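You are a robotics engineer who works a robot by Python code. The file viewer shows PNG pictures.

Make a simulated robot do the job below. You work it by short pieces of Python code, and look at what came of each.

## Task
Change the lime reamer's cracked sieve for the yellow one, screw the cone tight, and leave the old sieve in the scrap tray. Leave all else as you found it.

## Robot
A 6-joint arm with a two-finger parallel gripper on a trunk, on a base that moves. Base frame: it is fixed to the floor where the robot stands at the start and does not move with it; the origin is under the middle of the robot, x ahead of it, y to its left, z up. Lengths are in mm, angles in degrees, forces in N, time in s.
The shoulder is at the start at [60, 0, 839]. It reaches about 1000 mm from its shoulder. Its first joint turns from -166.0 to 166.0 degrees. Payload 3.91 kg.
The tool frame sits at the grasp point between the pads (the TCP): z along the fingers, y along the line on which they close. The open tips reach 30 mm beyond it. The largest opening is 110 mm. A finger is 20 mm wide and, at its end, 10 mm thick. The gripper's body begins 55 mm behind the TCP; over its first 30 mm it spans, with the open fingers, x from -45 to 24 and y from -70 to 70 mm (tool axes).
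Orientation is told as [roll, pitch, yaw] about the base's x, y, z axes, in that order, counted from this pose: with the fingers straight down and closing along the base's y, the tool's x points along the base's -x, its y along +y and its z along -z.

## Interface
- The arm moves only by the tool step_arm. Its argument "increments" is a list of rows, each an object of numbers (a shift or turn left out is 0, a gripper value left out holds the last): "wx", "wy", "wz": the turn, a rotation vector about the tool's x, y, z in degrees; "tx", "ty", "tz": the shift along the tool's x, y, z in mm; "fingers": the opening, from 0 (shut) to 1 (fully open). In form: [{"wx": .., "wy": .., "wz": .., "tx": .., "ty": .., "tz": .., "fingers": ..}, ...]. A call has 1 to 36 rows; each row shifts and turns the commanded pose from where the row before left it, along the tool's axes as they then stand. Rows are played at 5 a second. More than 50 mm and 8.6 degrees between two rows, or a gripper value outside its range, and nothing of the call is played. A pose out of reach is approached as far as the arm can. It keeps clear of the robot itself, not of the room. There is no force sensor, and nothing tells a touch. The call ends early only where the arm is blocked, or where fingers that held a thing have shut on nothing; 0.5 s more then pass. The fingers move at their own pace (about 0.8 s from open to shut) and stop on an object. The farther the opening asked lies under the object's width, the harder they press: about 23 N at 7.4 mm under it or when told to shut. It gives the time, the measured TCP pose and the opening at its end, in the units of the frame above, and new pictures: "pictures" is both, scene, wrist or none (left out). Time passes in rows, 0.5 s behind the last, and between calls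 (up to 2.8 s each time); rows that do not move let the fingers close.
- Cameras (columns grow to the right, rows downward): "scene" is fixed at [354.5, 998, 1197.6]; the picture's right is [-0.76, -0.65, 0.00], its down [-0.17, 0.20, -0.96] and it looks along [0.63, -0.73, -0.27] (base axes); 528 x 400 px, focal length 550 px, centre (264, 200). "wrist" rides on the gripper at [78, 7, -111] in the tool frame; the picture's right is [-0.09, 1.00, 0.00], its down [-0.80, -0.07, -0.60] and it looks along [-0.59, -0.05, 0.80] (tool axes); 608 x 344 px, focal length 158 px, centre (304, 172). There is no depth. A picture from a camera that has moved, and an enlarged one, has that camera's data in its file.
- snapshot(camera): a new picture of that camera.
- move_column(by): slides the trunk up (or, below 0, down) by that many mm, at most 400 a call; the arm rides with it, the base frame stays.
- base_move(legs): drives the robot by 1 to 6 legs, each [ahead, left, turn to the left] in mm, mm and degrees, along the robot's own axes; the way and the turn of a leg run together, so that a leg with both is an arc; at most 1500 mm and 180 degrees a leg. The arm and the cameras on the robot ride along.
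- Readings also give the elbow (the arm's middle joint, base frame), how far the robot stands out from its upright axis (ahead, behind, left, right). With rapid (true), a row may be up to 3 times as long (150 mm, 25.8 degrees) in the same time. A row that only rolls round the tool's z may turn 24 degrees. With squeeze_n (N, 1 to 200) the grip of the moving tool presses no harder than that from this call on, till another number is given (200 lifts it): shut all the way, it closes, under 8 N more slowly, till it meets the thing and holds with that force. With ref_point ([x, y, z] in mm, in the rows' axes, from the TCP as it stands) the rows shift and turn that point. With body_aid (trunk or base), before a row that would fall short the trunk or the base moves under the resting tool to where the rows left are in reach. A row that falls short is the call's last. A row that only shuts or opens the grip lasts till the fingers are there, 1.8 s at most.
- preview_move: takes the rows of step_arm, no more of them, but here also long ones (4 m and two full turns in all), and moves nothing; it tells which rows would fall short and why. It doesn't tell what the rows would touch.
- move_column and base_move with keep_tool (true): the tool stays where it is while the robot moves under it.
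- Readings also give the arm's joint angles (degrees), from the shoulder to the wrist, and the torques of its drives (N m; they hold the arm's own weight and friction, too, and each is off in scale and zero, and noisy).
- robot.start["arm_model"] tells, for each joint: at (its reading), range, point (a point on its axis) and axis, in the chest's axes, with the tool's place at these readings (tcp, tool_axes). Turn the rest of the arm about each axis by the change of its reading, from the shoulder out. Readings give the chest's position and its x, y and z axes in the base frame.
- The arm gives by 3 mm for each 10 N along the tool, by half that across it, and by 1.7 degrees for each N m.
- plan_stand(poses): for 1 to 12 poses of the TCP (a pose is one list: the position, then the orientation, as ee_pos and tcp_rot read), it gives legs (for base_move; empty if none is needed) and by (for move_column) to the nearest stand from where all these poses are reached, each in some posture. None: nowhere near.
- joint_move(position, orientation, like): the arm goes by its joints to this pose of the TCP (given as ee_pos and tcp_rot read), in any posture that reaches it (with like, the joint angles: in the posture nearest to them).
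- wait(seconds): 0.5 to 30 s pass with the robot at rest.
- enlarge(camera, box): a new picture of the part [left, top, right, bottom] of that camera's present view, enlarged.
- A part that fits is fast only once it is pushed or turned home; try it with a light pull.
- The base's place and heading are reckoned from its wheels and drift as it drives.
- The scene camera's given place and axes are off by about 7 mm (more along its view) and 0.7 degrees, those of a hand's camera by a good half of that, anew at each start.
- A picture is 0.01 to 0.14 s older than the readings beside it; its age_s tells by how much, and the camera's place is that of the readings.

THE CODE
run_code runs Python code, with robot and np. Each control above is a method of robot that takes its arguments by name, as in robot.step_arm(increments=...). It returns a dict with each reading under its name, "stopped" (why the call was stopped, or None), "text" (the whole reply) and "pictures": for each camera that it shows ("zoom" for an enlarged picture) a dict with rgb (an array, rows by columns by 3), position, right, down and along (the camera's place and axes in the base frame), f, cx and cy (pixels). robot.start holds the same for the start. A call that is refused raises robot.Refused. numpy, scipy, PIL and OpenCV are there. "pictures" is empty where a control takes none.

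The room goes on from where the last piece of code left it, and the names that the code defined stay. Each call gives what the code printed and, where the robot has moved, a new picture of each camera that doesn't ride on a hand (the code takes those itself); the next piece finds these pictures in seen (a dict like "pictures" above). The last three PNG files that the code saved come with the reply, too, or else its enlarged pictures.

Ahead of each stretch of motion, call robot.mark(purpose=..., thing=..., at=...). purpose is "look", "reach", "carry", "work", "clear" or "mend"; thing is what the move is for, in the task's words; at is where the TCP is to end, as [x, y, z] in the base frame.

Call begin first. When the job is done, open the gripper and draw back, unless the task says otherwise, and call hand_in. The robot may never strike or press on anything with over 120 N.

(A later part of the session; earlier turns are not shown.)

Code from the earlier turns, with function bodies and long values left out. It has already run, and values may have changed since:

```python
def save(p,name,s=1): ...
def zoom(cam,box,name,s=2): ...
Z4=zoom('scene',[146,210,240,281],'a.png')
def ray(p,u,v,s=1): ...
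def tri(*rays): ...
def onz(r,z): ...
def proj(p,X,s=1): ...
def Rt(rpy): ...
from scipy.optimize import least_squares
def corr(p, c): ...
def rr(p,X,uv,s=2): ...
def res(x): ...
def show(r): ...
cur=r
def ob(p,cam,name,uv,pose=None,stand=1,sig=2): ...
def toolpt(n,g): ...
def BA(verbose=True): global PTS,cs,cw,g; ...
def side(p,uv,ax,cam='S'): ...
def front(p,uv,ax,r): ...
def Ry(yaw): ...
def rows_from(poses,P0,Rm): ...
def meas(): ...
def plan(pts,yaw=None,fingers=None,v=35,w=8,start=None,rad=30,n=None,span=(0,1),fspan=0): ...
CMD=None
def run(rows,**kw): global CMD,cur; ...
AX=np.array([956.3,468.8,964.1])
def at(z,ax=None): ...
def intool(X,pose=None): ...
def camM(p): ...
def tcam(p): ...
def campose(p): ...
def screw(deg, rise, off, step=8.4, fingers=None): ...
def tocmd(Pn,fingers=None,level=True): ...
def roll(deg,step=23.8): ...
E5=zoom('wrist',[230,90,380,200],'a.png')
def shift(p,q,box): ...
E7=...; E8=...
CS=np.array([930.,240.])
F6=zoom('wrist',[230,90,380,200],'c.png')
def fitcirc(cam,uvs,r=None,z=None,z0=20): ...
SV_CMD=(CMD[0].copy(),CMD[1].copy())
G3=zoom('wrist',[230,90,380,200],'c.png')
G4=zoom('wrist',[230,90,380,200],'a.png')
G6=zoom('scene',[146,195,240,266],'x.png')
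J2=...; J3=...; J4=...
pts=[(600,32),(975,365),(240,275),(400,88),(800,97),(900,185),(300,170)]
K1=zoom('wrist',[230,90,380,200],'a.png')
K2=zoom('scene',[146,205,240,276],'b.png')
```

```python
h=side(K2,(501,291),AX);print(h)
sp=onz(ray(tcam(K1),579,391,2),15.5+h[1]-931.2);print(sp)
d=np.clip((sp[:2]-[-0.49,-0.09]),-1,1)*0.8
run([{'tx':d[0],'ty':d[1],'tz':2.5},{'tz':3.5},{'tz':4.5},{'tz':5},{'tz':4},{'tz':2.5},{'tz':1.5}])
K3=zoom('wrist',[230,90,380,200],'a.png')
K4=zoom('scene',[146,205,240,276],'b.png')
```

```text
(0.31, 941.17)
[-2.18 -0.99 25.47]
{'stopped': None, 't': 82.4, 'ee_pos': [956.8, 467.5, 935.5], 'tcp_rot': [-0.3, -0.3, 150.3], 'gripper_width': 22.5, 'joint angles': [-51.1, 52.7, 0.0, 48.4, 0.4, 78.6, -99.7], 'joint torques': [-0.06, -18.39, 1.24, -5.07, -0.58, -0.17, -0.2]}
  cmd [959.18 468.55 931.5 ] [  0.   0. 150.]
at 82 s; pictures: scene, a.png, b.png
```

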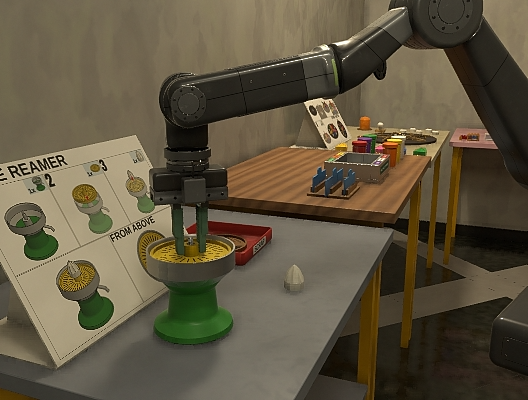

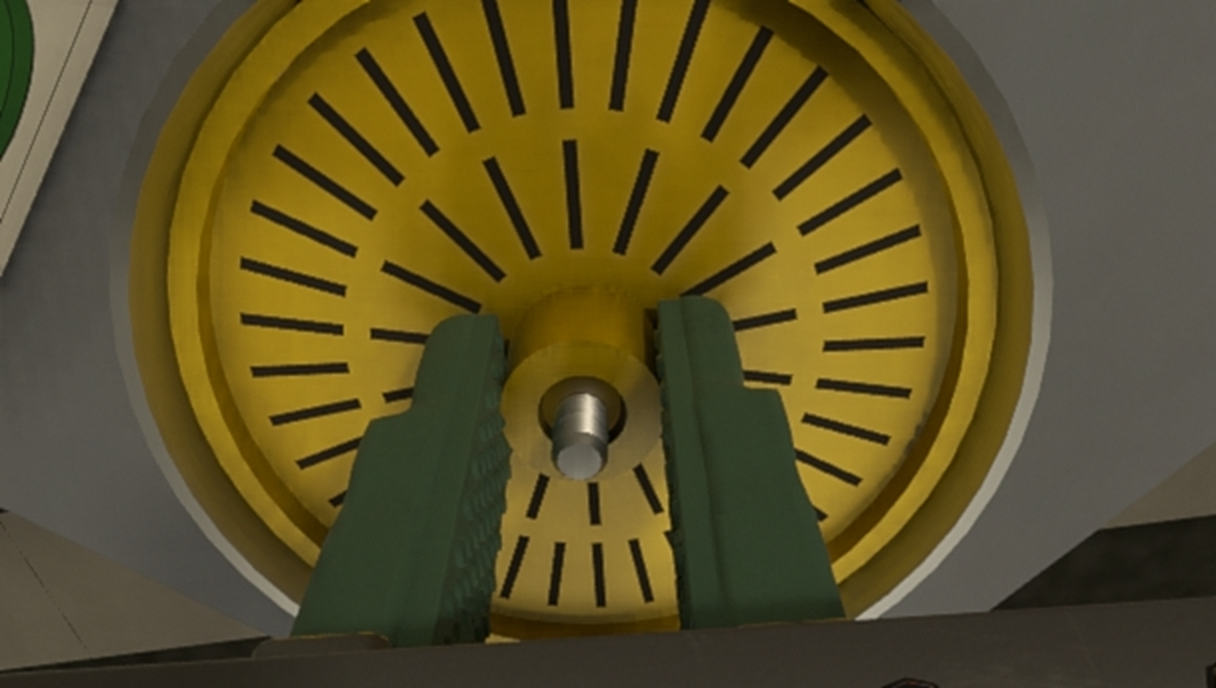

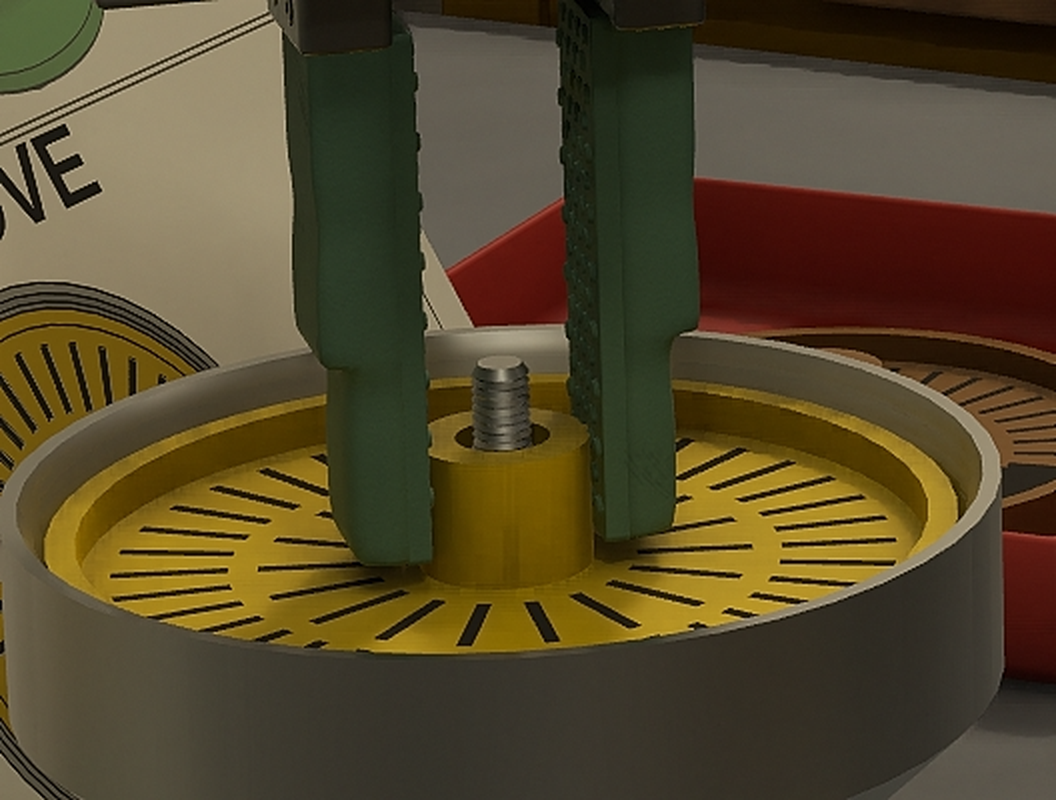

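```python
def coneoff(p,tip,bl,br):
    # solve xy offset and bottom depth from tip and two front bottom vertices
    def f(x):
        t=onz(ray(tcam(p),*tip,2),x[2]-43.6);a=onz(ray(tcam(p),*bl,2),x[2]);b=onz(ray(tcam(p),*br,2),x[2])
        return np.r_[t[:2]-x[:2],np.linalg.norm(a[:2]-x[:2])-19,np.linalg.norm(b[:2]-x[:2])-19]
    return least_squares(f,[0,0,32]).x
print(coneoff(F6,(581,513),(538,241),(605,235)),onz(ray(tcam(F6),581,513,2),-9.4))
robot.mark(purpose='clear',thing='yellow sieve',at=at(1000))
run([{'tz':-1.5},{'fingers':44/110}])
robot.mark(purpose='reach',thing='cone',at=at(813,CS))
Pc=CMD[0]
run(plan([at(1000,Pc),[945,350,1000],at(910,CS),at(812.4,CS)],yaw=150,start=CMD,v=36,rad=35,fingers=56,fspan=0.25))
L1=zoom('wrist',[230,90,380,200],'a.png')
L2=zoom('scene',[146,205,240,276],'b.png')
L3=zoom('scene',[245,230,339,301],'c.png')
```

```text
[ 0.67  0.27 33.52] [ 0.17  0.24 -9.4 ]
{'stopped': None, 't': 83.2, 'ee_pos': [957.5, 467.6, 935.1], 'tcp_rot': [-0.2, -0.3, 150.3], 'gripper_width': 43.6, 'joint angles': [-51.1, 52.7, 0.0, 48.6, 0.4, 78.6, -99.6], 'joint torques': [-0.07, -20.2, 1.13, -6.57, -0.78, -0.23, -0.24]}
  cmd [959.18 468.55 933.  ] [  0.   0. 150.]
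{'stopped': None, 't': 86.4, 'ee_pos': [928.2, 238.3, 814.3], 'tcp_rot': [-0.1, -0.3, 150.4], 'gripper_width': 55.7, 'joint angles': [-36.5, 44.3, 0.0, 88.9, 0.5, 46.8, -114.5], 'joint torques': [-0.69, -16.54, 1.12, -3.83, -0.56, -0.3, -0.19]}
  cmd [930.  240.  812.4] [  0.   0. 150.]
at 86 s; pictures: scene, a.png, b.png, c.png
```

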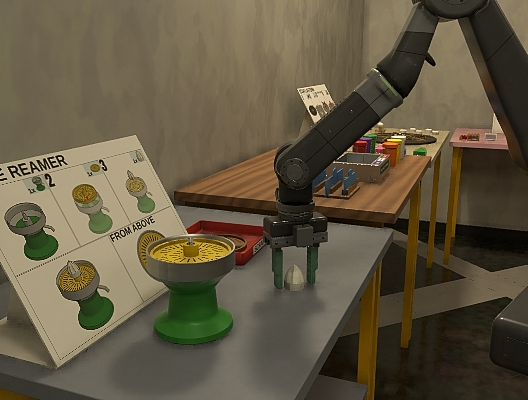

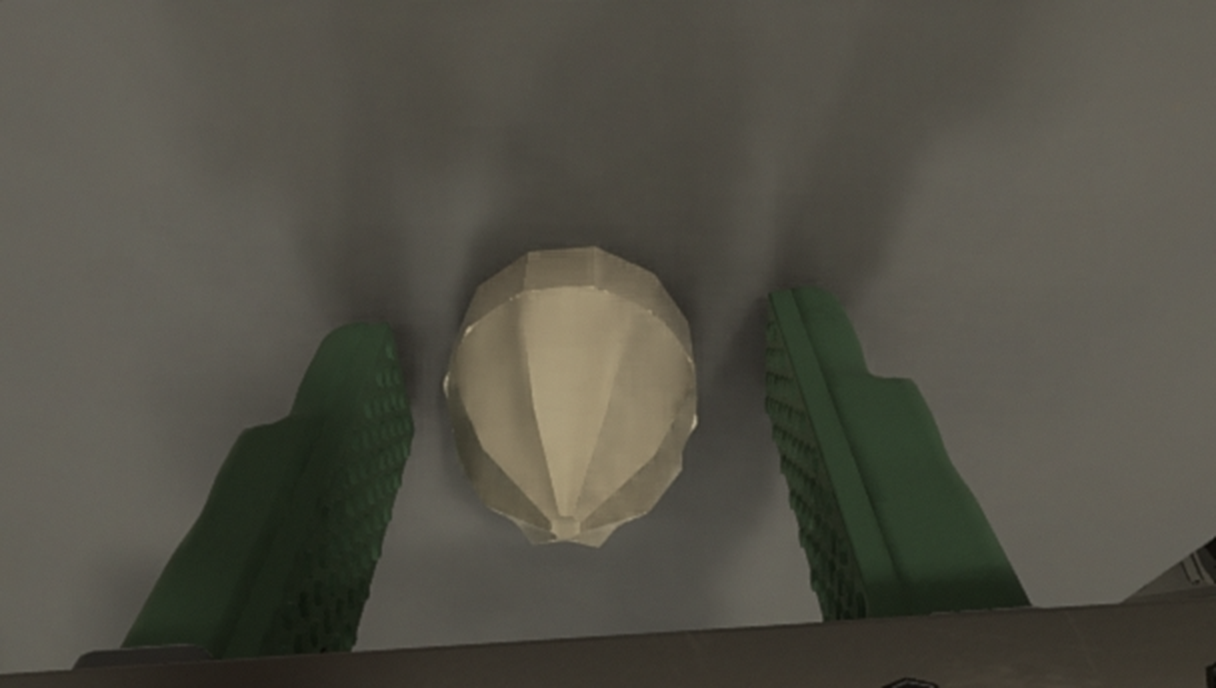

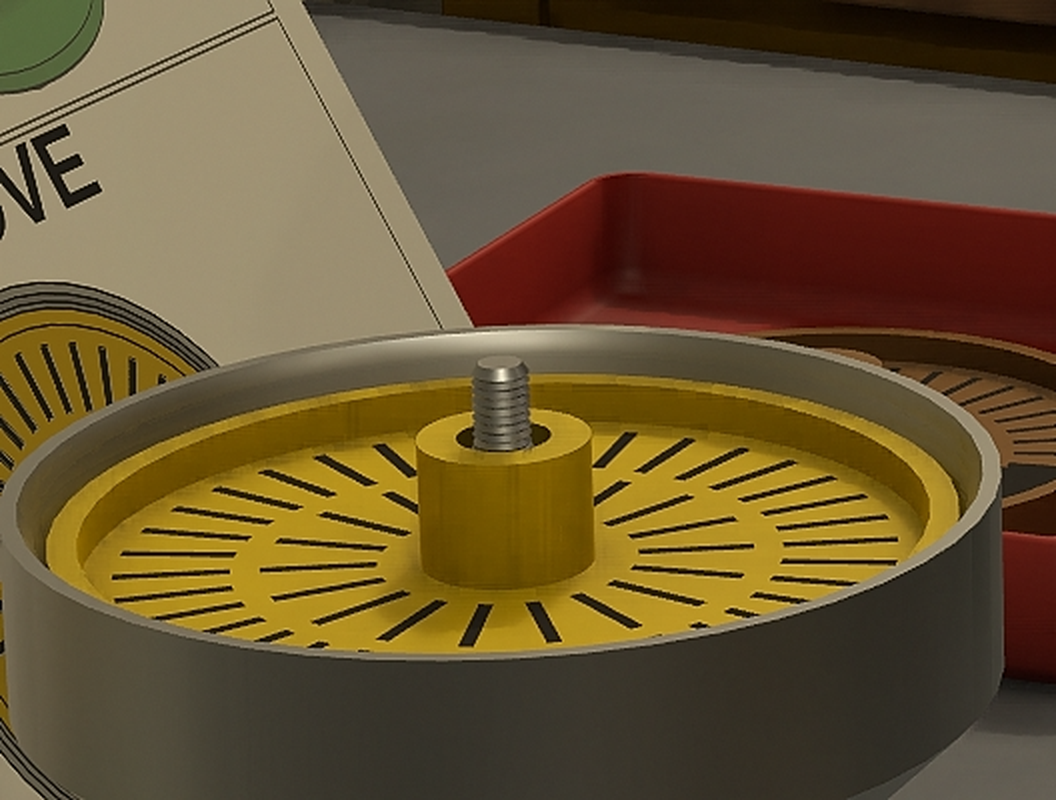

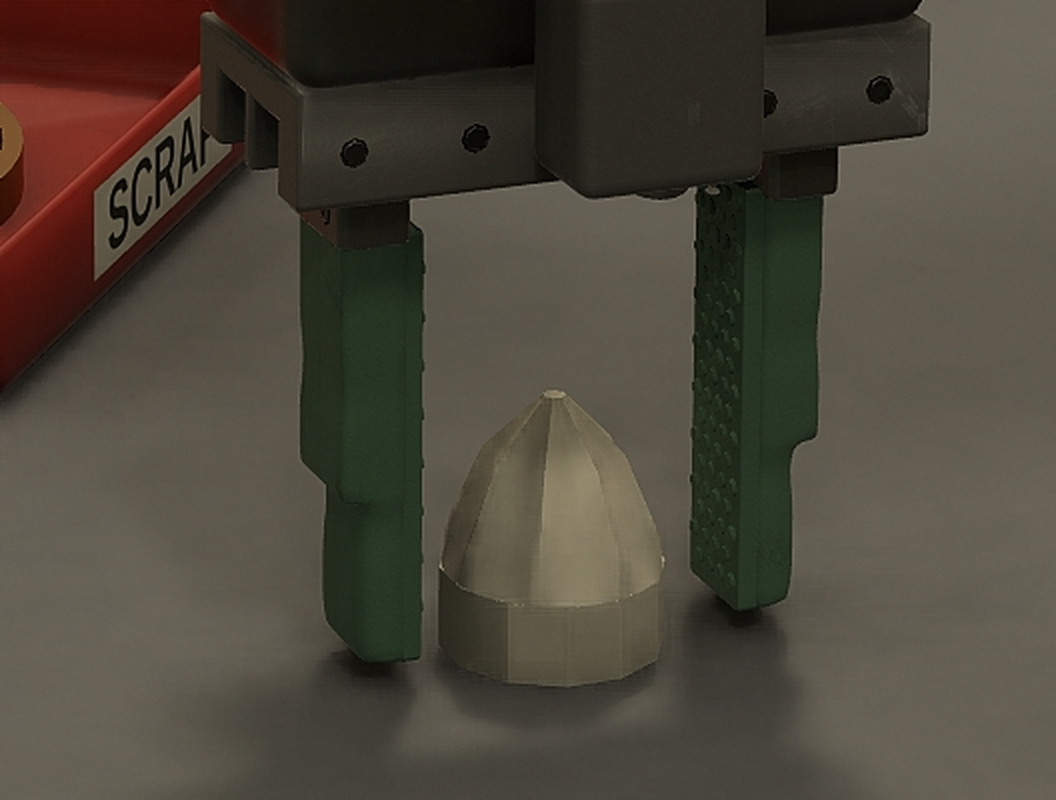

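```python
print(coneoff(L1,(566,528),(528,252),(596,246)))
run([{'tx':-0.5,'ty':-1.0,'tz':1.4,'fingers':46/110},{'fingers':0}])
robot.mark(purpose='carry',thing='cone',at=at(958))
Pc=CMD[0]; AC=np.array([958.2,469.0])
rows=[{'tz':-4}]+plan([at(910,Pc),[945,350,1000],at(1000,AC),at(967,AC)],yaw=-141,start=(Pc+[0,0,4],CMD[1]),v=32,rad=35,span=(0.08,0.97))
print(len(rows),robot.preview_move(increments=rows)['text']); run(rows)
M1=zoom('wrist',[230,90,380,200],'a.png')
M2=zoom('scene',[146,205,240,276],'b.png')
```

```text
[-0.23 -1.58 31.86]
{'stopped': None, 't': 87.3, 'ee_pos': [929.0, 239.1, 811.0], 'tcp_rot': [-0.3, -0.3, 150.4], 'gripper_width': 35.9, 'joint angles': [-36.6, 44.5, 0.0, 88.9, 0.6, 46.3, -114.5], 'joint torques': [-0.03, -16.51, 1.29, -4.36, -0.47, -0.24, -0.24]}
  cmd [930.07 241.12 811.  ] [  0.   0. 150.]
15 every row is in reach
{'stopped': None, 't': 90.8, 'ee_pos': [957.6, 469.3, 969.2], 'tcp_rot': [-0.3, 0.1, -140.7], 'gripper_width': 35.9, 'joint angles': [-51.2, 51.2, 0.0, 45.6, 0.3, 82.9, -168.5], 'joint torques': [-0.12, -20.1, 1.15, -6.73, -0.83, -0.23, -0.2]}
  cmd [958.2 469.  967. ] [   0.    0. -141.]
at 91 s; pictures: scene, a.png, b.png
```

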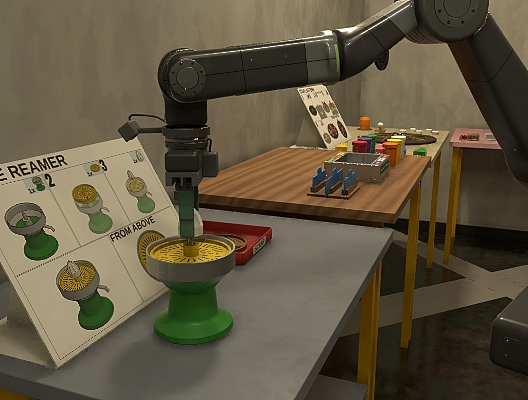

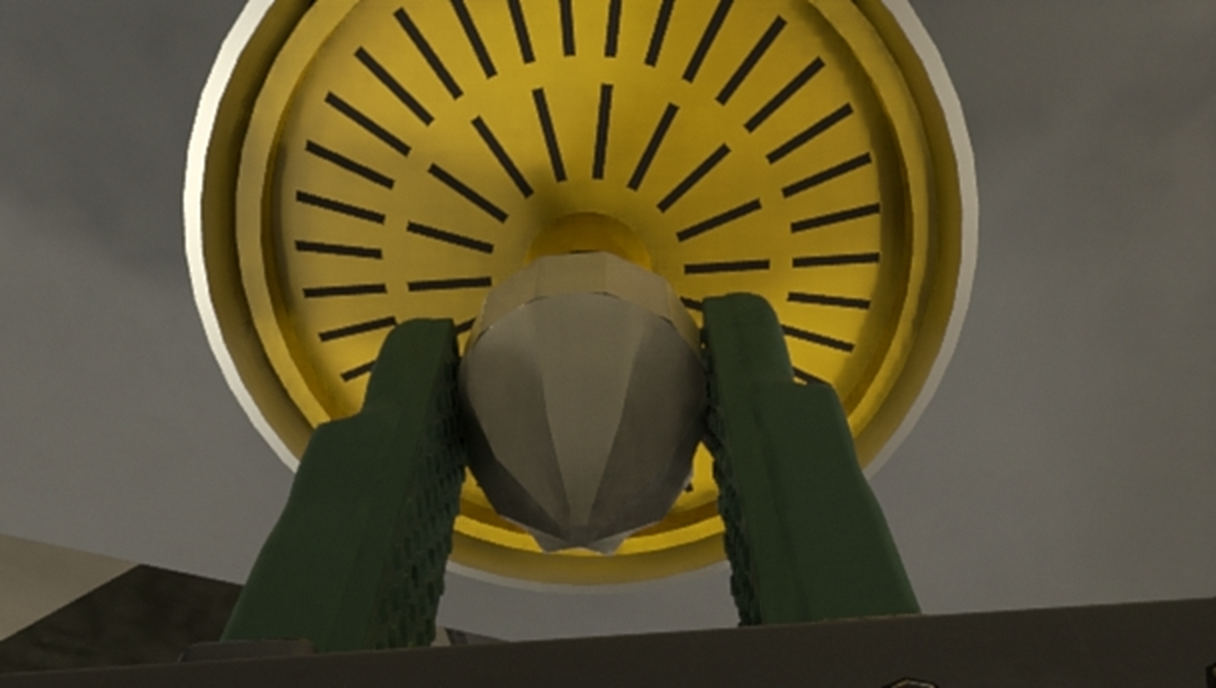

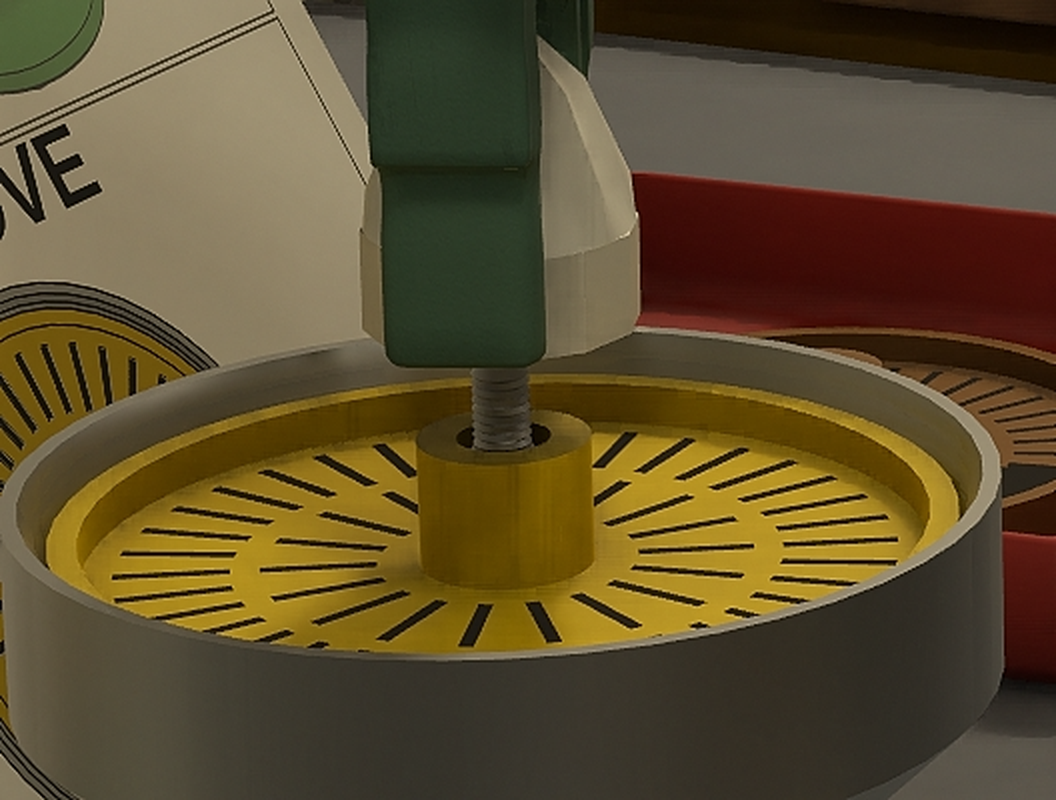

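```python
print('now',side(M2,(360,230),AX),side(M2,(638,215),AX),'then',side(E8,(358,298),AX),side(E8,(637,283),AX),'start',side(Z4,(359,292),AX),side(Z4,(638,278),AX))
def bowl(p,pts,z): return fitcirc(tcam(p),pts,z=z)
print('now',bowl(M1,[(183,205),(979,205),(249,0),(909,0),(600,594),(295,472),(868,478)],53.4),coneoff(M1,(581,536),(539,257),(606,251)))
print('then',bowl(E7,[(172,212),(1003,212),(241,0),(933,0),(600,611),(294,487),(878,503)],44.0),coneoff(E7,(582,520),(538,244),(606,238)))
print('then',bowl(E5,[(160,232),(1008,232),(241,0),(930,0),(600,628),(284,510),(884,518)],39.0),coneoff(E5,(581,538),(541,258),(607,253)))
```

```text
now (-18.34, 950.81) (19.19, 951.33) then (-18.99, 941.18) (18.78, 941.63) start (-19.13, 934.02) (18.71, 934.27)
now (array([ 0.03, -0.84, 67.73]), np.float64(0.2796437030025629)) [-0.66  0.21 30.63]
then (array([ 2.31,  0.88, 66.74]), np.float64(0.5122582961705291)) [ 0.87  0.44 31.81]
then (array([ 1.59,  0.21, 66.64]), np.float64(0.5027036879011462)) [-0.89  0.19 30.53]
at 91 s; pictures: none, as the robot has not moved
```

```python
run([{'tx':0.4,'ty':-0.9,'tz':2},{'tz':2.5},{'tz':2.5},{'tz':2.5},{'tz':2.5},{'tz':2}])
N1=zoom('wrist',[230,90,380,200],'a.png')
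N2=zoom('scene',[146,205,240,276],'b.png')
```

```text
{'stopped': None, 't': 92.3, 'ee_pos': [957.6, 469.7, 957.3], 'tcp_rot': [-0.2, 0.1, -140.7], 'gripper_width': 35.9, 'joint angles': [-51.3, 51.8, 0.0, 46.6, 0.2, 81.3, -168.3], 'joint torques': [-0.01, -18.06, 1.05, -4.94, -0.53, 0.08, -0.23]}
  cmd [957.94 469.95 953.  ] [   0.    0. -141.]
at 92 s; pictures: scene, a.png, b.png
```

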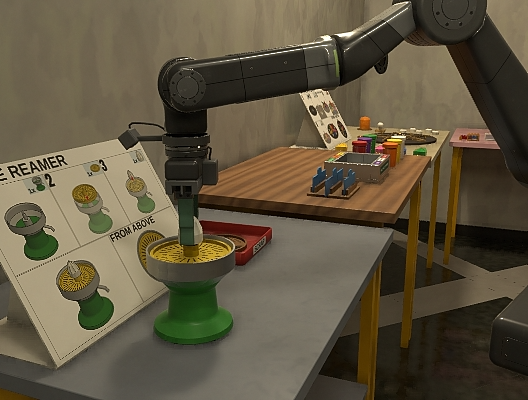

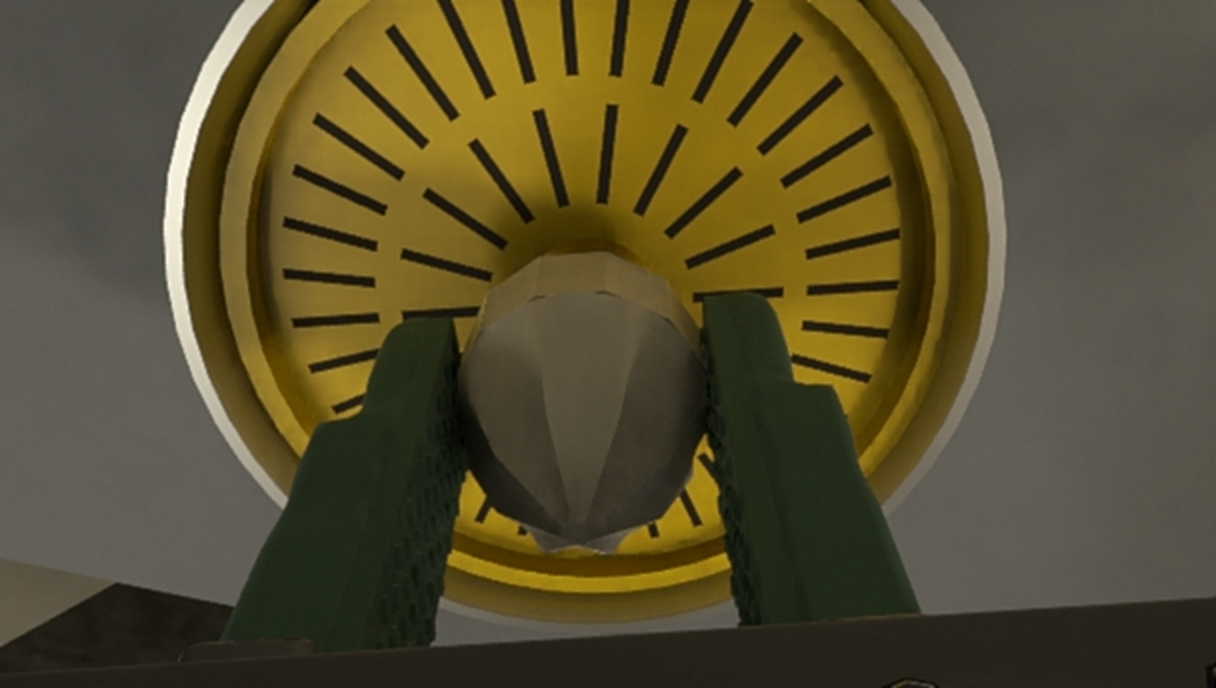

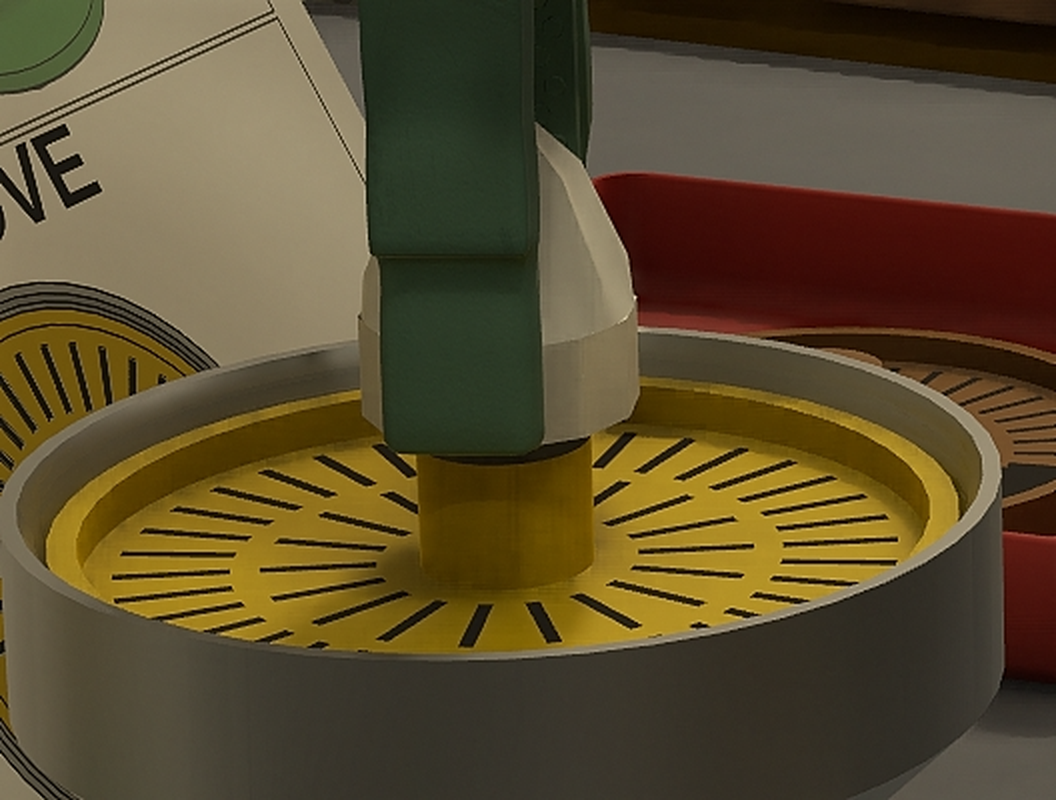

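```python
robot.mark(purpose='work',thing='cone (screw tight)',at=at(955))
run([{'tz':1.2,'wz':8}]+roll(-322))
N3=zoom('wrist',[230,90,380,200],'a.png')
N4=zoom('scene',[146,205,240,276],'b.png')
```

```text
{'stopped': None, 't': 95.9, 'ee_pos': [956.7, 470.0, 955.5], 'tcp_rot': [-0.2, 0.3, -110.6], 'gripper_width': 35.9, 'joint angles': [-51.3, 51.9, 0.0, 46.6, 0.3, 81.3, 161.5], 'joint torques': [1.67, -18.32, 1.23, -4.65, -0.85, 0.09, -0.21]}
  cmd [957.94 469.95 951.8 ] [   0.    0. -111.]
at 96 s; pictures: scene, a.png, b.png
```

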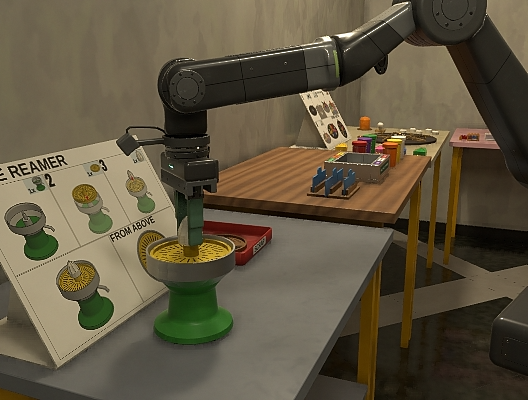

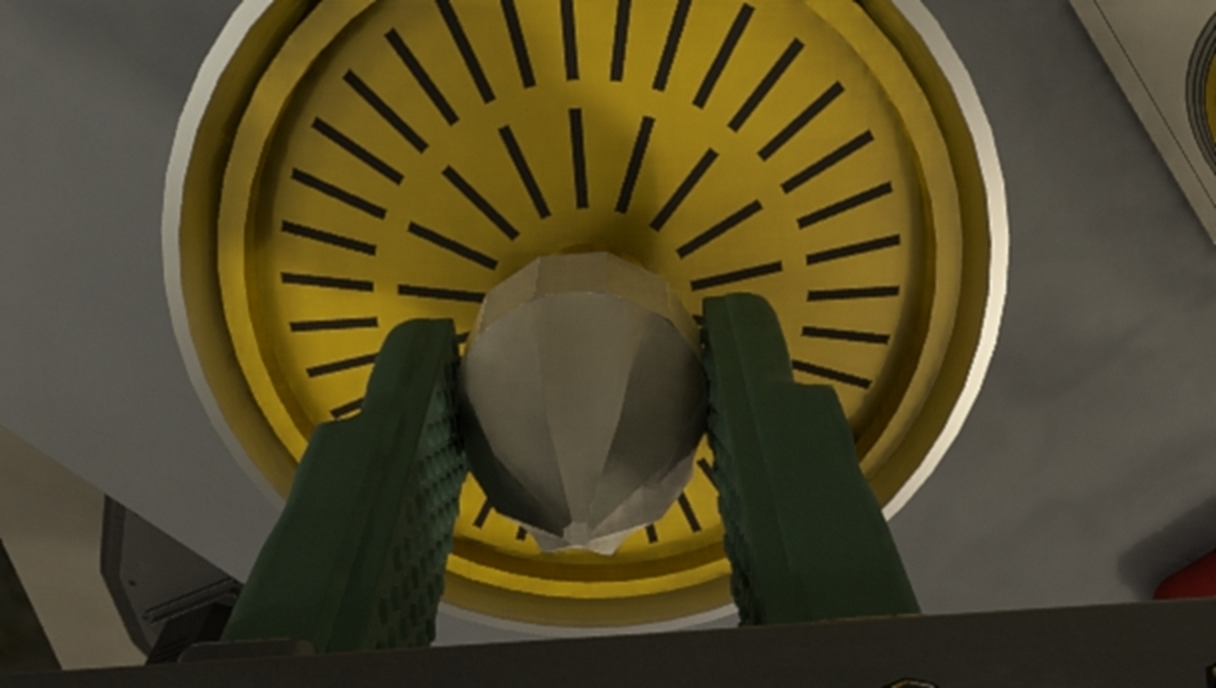

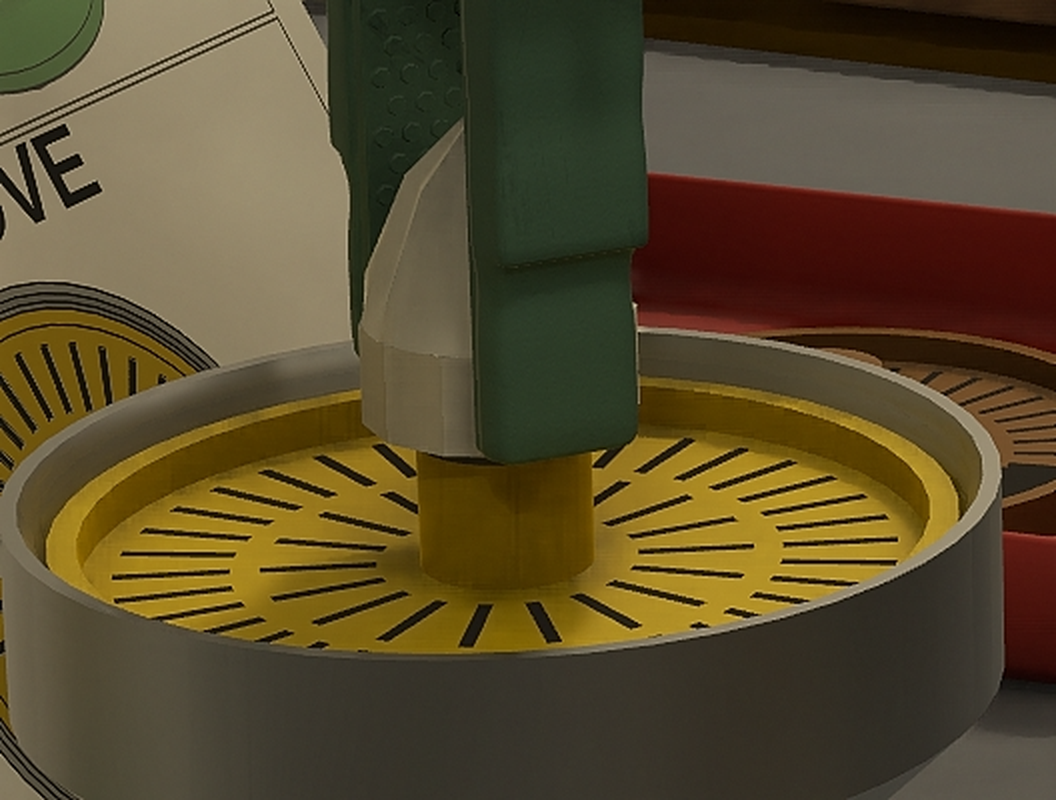

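```python
def stroke(): return [{'fingers':50/110}]+roll(330)+[{'fingers':0},{'tz':1.1,'wz':8}]+roll(-322)
robot.mark(purpose='work',thing='cone (screw tight)',at=at(952))
run(stroke()); O1=zoom('scene',[146,205,240,276],'a.png')
if not cur['stopped']:
    run(stroke()); O2=zoom('scene',[146,205,240,276],'b.png')
O3=zoom('wrist',[230,90,380,200],'c.png')
```

```text
{'stopped': None, 't': 103.6, 'ee_pos': [957.0, 469.6, 951.8], 'tcp_rot': [-0.3, 0.1, -111.2], 'gripper_width': 35.9, 'joint angles': [-51.3, 52.1, 0.0, 46.7, 0.3, 81.1, 162.1], 'joint torques': [0.19, -20.85, 1.1, -6.59, -0.96, -0.24, -0.27]}
  cmd [957.94 469.95 950.7 ] [   0.    0. -111.]
{'stopped': None, 't': 111.3, 'ee_pos': [957.7, 468.6, 950.4], 'tcp_rot': [-0.2, -0.1, -111.0], 'gripper_width': 35.9, 'joint angles': [-51.4, 52.1, 0.0, 47.0, 0.2, 80.8, 162.0], 'joint torques': [-0.31, -21.75, 1.17, -7.96, -0.84, -0.54, -0.27]}
  cmd [957.94 469.95 949.6 ] [   0.    0. -111.]
at 111 s; pictures: scene, a.png, b.png, c.png
```

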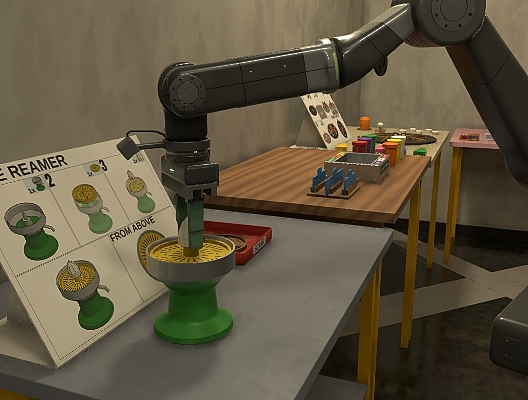

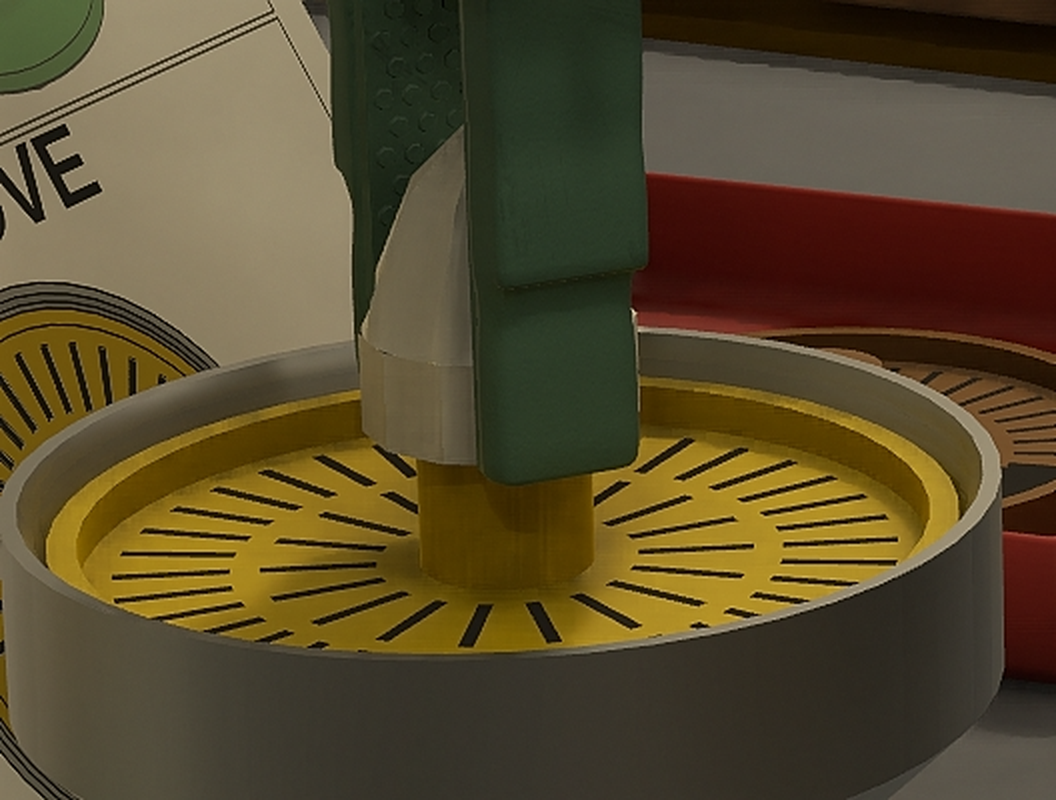

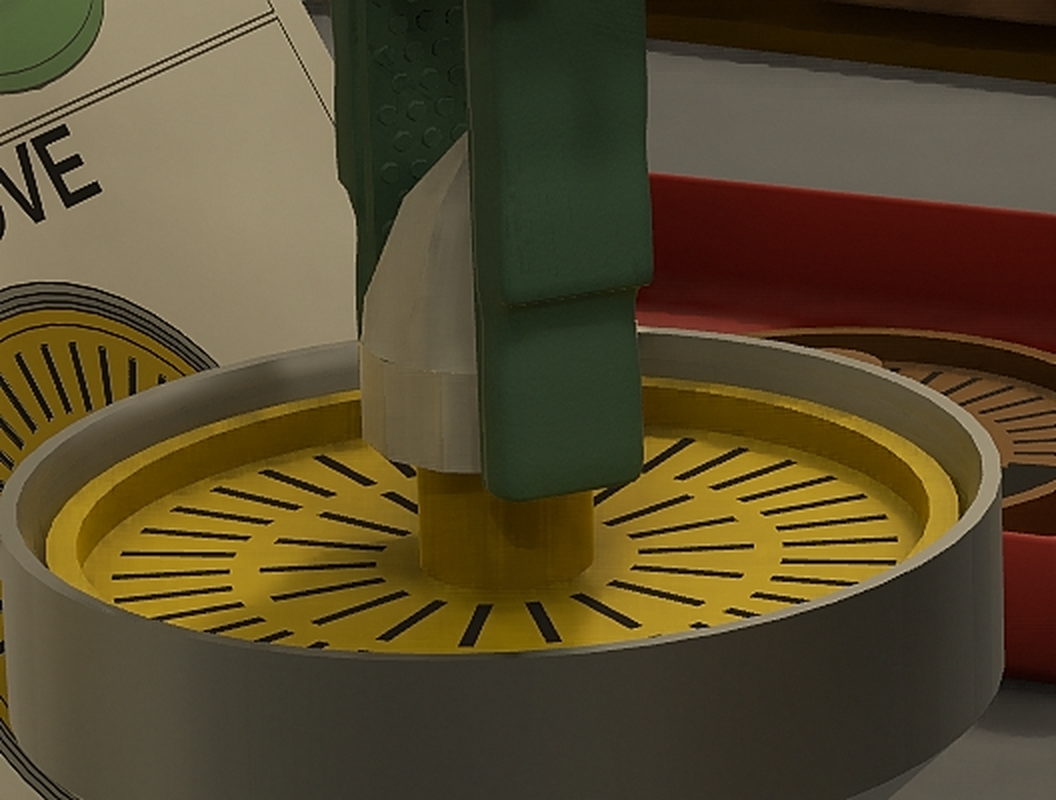

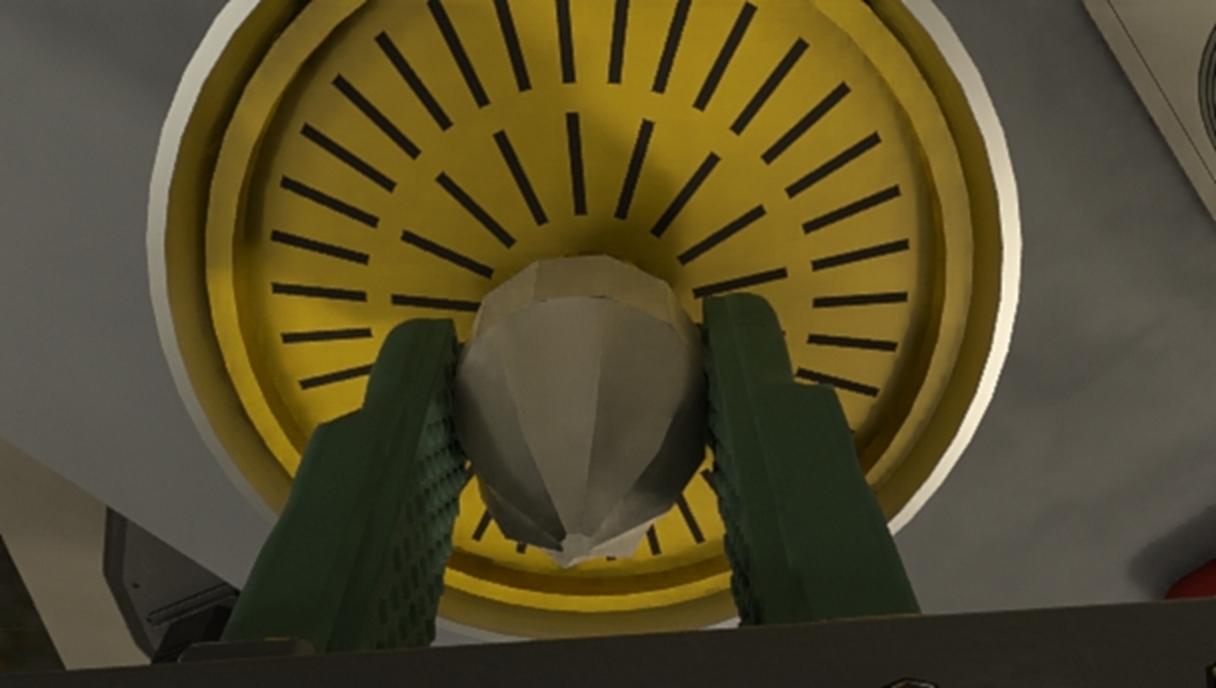

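```python
run(stroke()); O4=zoom('scene',[146,205,240,276],'a.png')
if not cur['stopped'] and abs(cur['joint torques'][6]+0.23)<0.15:
    run([{'fingers':50/110}]+roll(240)+[{'fingers':0},{'tz':0.5,'wz':8}]+roll(-82))
    O5=zoom('scene',[146,205,240,276],'b.png')
O6=zoom('wrist',[210,55,400,195],'c.png')
```

```text
{'stopped': None, 't': 119.0, 'ee_pos': [955.5, 469.6, 949.4], 'tcp_rot': [-0.3, 0.0, -111.2], 'gripper_width': 35.9, 'joint angles': [-51.3, 52.1, 0.0, 47.1, 0.3, 80.7, 162.1], 'joint torques': [2.3, -20.41, 1.12, -6.77, -1.3, -0.27, -0.22]}
  cmd [957.94 469.95 948.5 ] [   0.    0. -111.]
{'stopped': None, 't': 124.1, 'ee_pos': [956.5, 468.9, 949.0], 'tcp_rot': [0.0, -0.2, 38.9], 'gripper_width': 35.9, 'joint angles': [-51.4, 52.0, 0.0, 47.5, 0.1, 80.2, 12.1], 'joint torques': [-0.51, -21.36, 1.3, -7.62, -1.01, -0.44, -0.22]}
  cmd [957.94 469.95 948.  ] [ 0.  0. 39.]
at 124 s; pictures: scene, a.png, b.png, c.png
```

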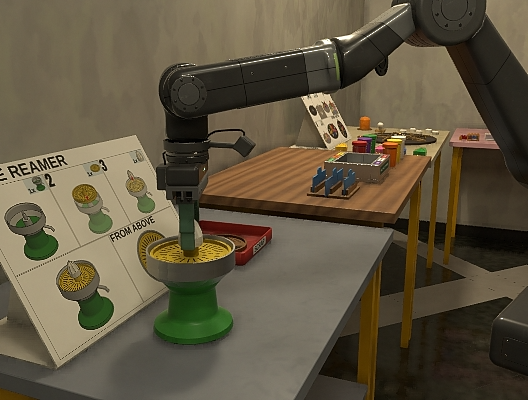

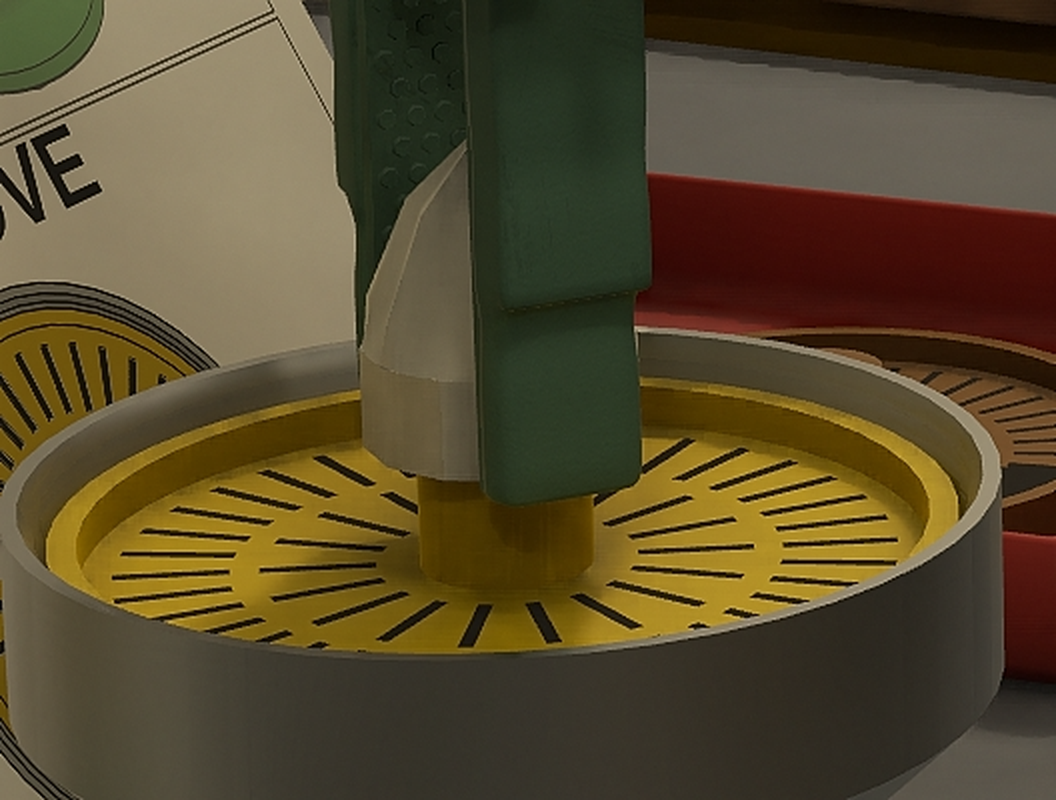

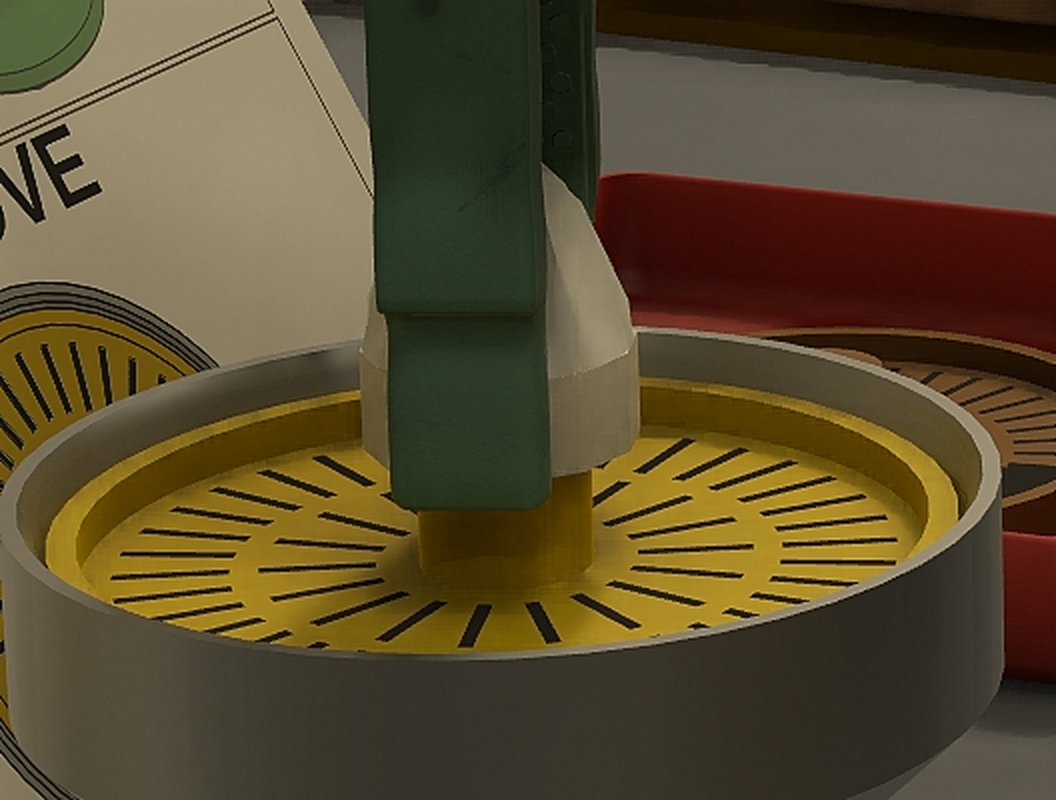

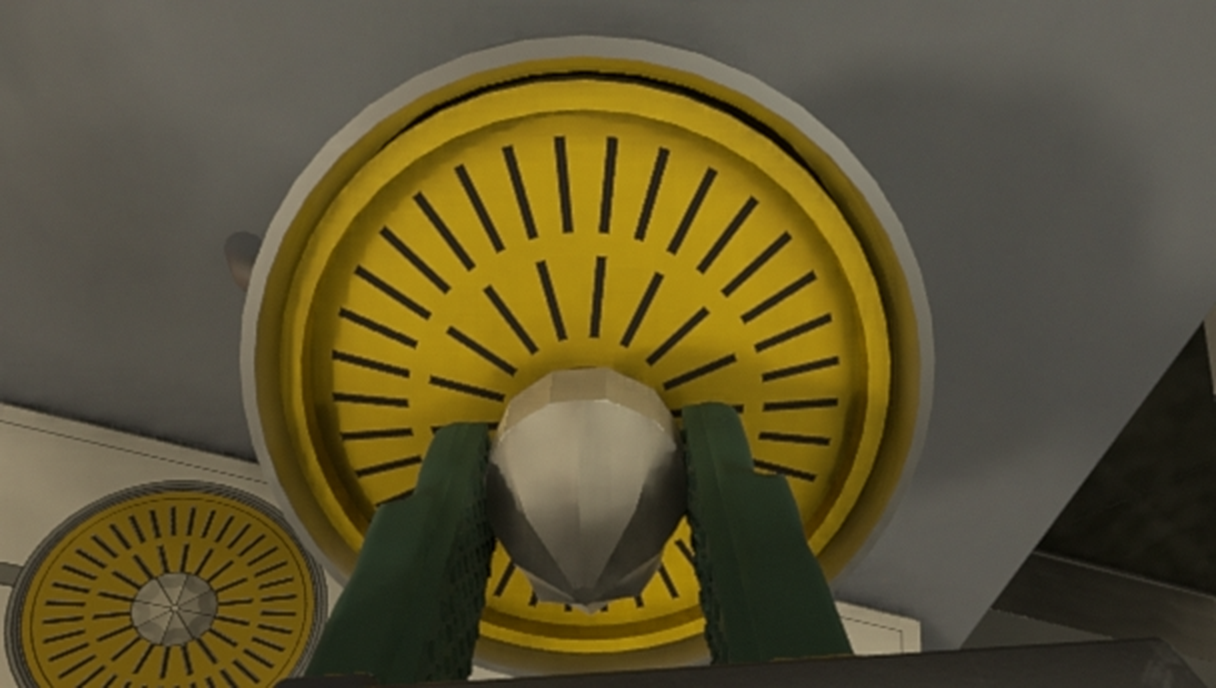

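```python
for i in range(8):
    run([{'wz':8},{'wz':8},{'wz':6}] if i==0 else [{'wz':6},{'wz':6}])
    Q=zoom('scene',[146,205,240,276],'a.png'); sh=shift(O5,Q,(370,596,660,650))
    print(i,sh)
    if cur['stopped'] or abs(cur['joint torques'][6]+0.23)>0.18 or cur['gripper_width']>36.4 or np.abs(sh).max()>4: break
Q2=zoom('wrist',[210,55,400,195],'b.png')
```

```text
{'stopped': None, 't': 125.0, 'ee_pos': [956.6, 468.8, 948.9], 'tcp_rot': [0.0, -0.1, 17.0], 'gripper_width': 35.9, 'joint angles': [-51.4, 52.0, 0.0, 47.5, 0.0, 80.2, 34.1], 'joint torques': [-0.39, -21.58, 1.14, -7.61, -0.79, -0.6, -0.19]}
  cmd [957.94 469.95 948.  ] [-0.  0. 17.]
0 [-0.01  0.03]
{'stopped': None, 't': 125.7, 'ee_pos': [956.6, 468.7, 948.9], 'tcp_rot': [0.1, 0.0, 5.2], 'gripper_width': 35.9, 'joint angles': [-51.4, 52.0, 0.0, 47.5, 0.0, 80.2, 45.8], 'joint torques': [0.41, -21.72, 1.13, -7.77, -0.78, -0.58, -0.09]}
  cmd [957.94 469.95 948.  ] [-0.  0.  5.]
1 [-0.08 -0.25]
{'stopped': None, 't': 126.4, 'ee_pos': [956.7, 468.7, 948.8], 'tcp_rot': [0.1, 0.0, -6.6], 'gripper_width': 35.9, 'joint angles': [-51.4, 52.1, 0.0, 47.3, 0.1, 80.4, 57.6], 'joint torques': [0.53, -21.78, 1.19, -7.83, -0.78, -0.54, 0.0]}
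  cmd [957.94 469.95 948.  ] [-0.  0. -7.]
2 [-0.1 -0.3]
at 126 s; pictures: scene, a.png, b.png
```

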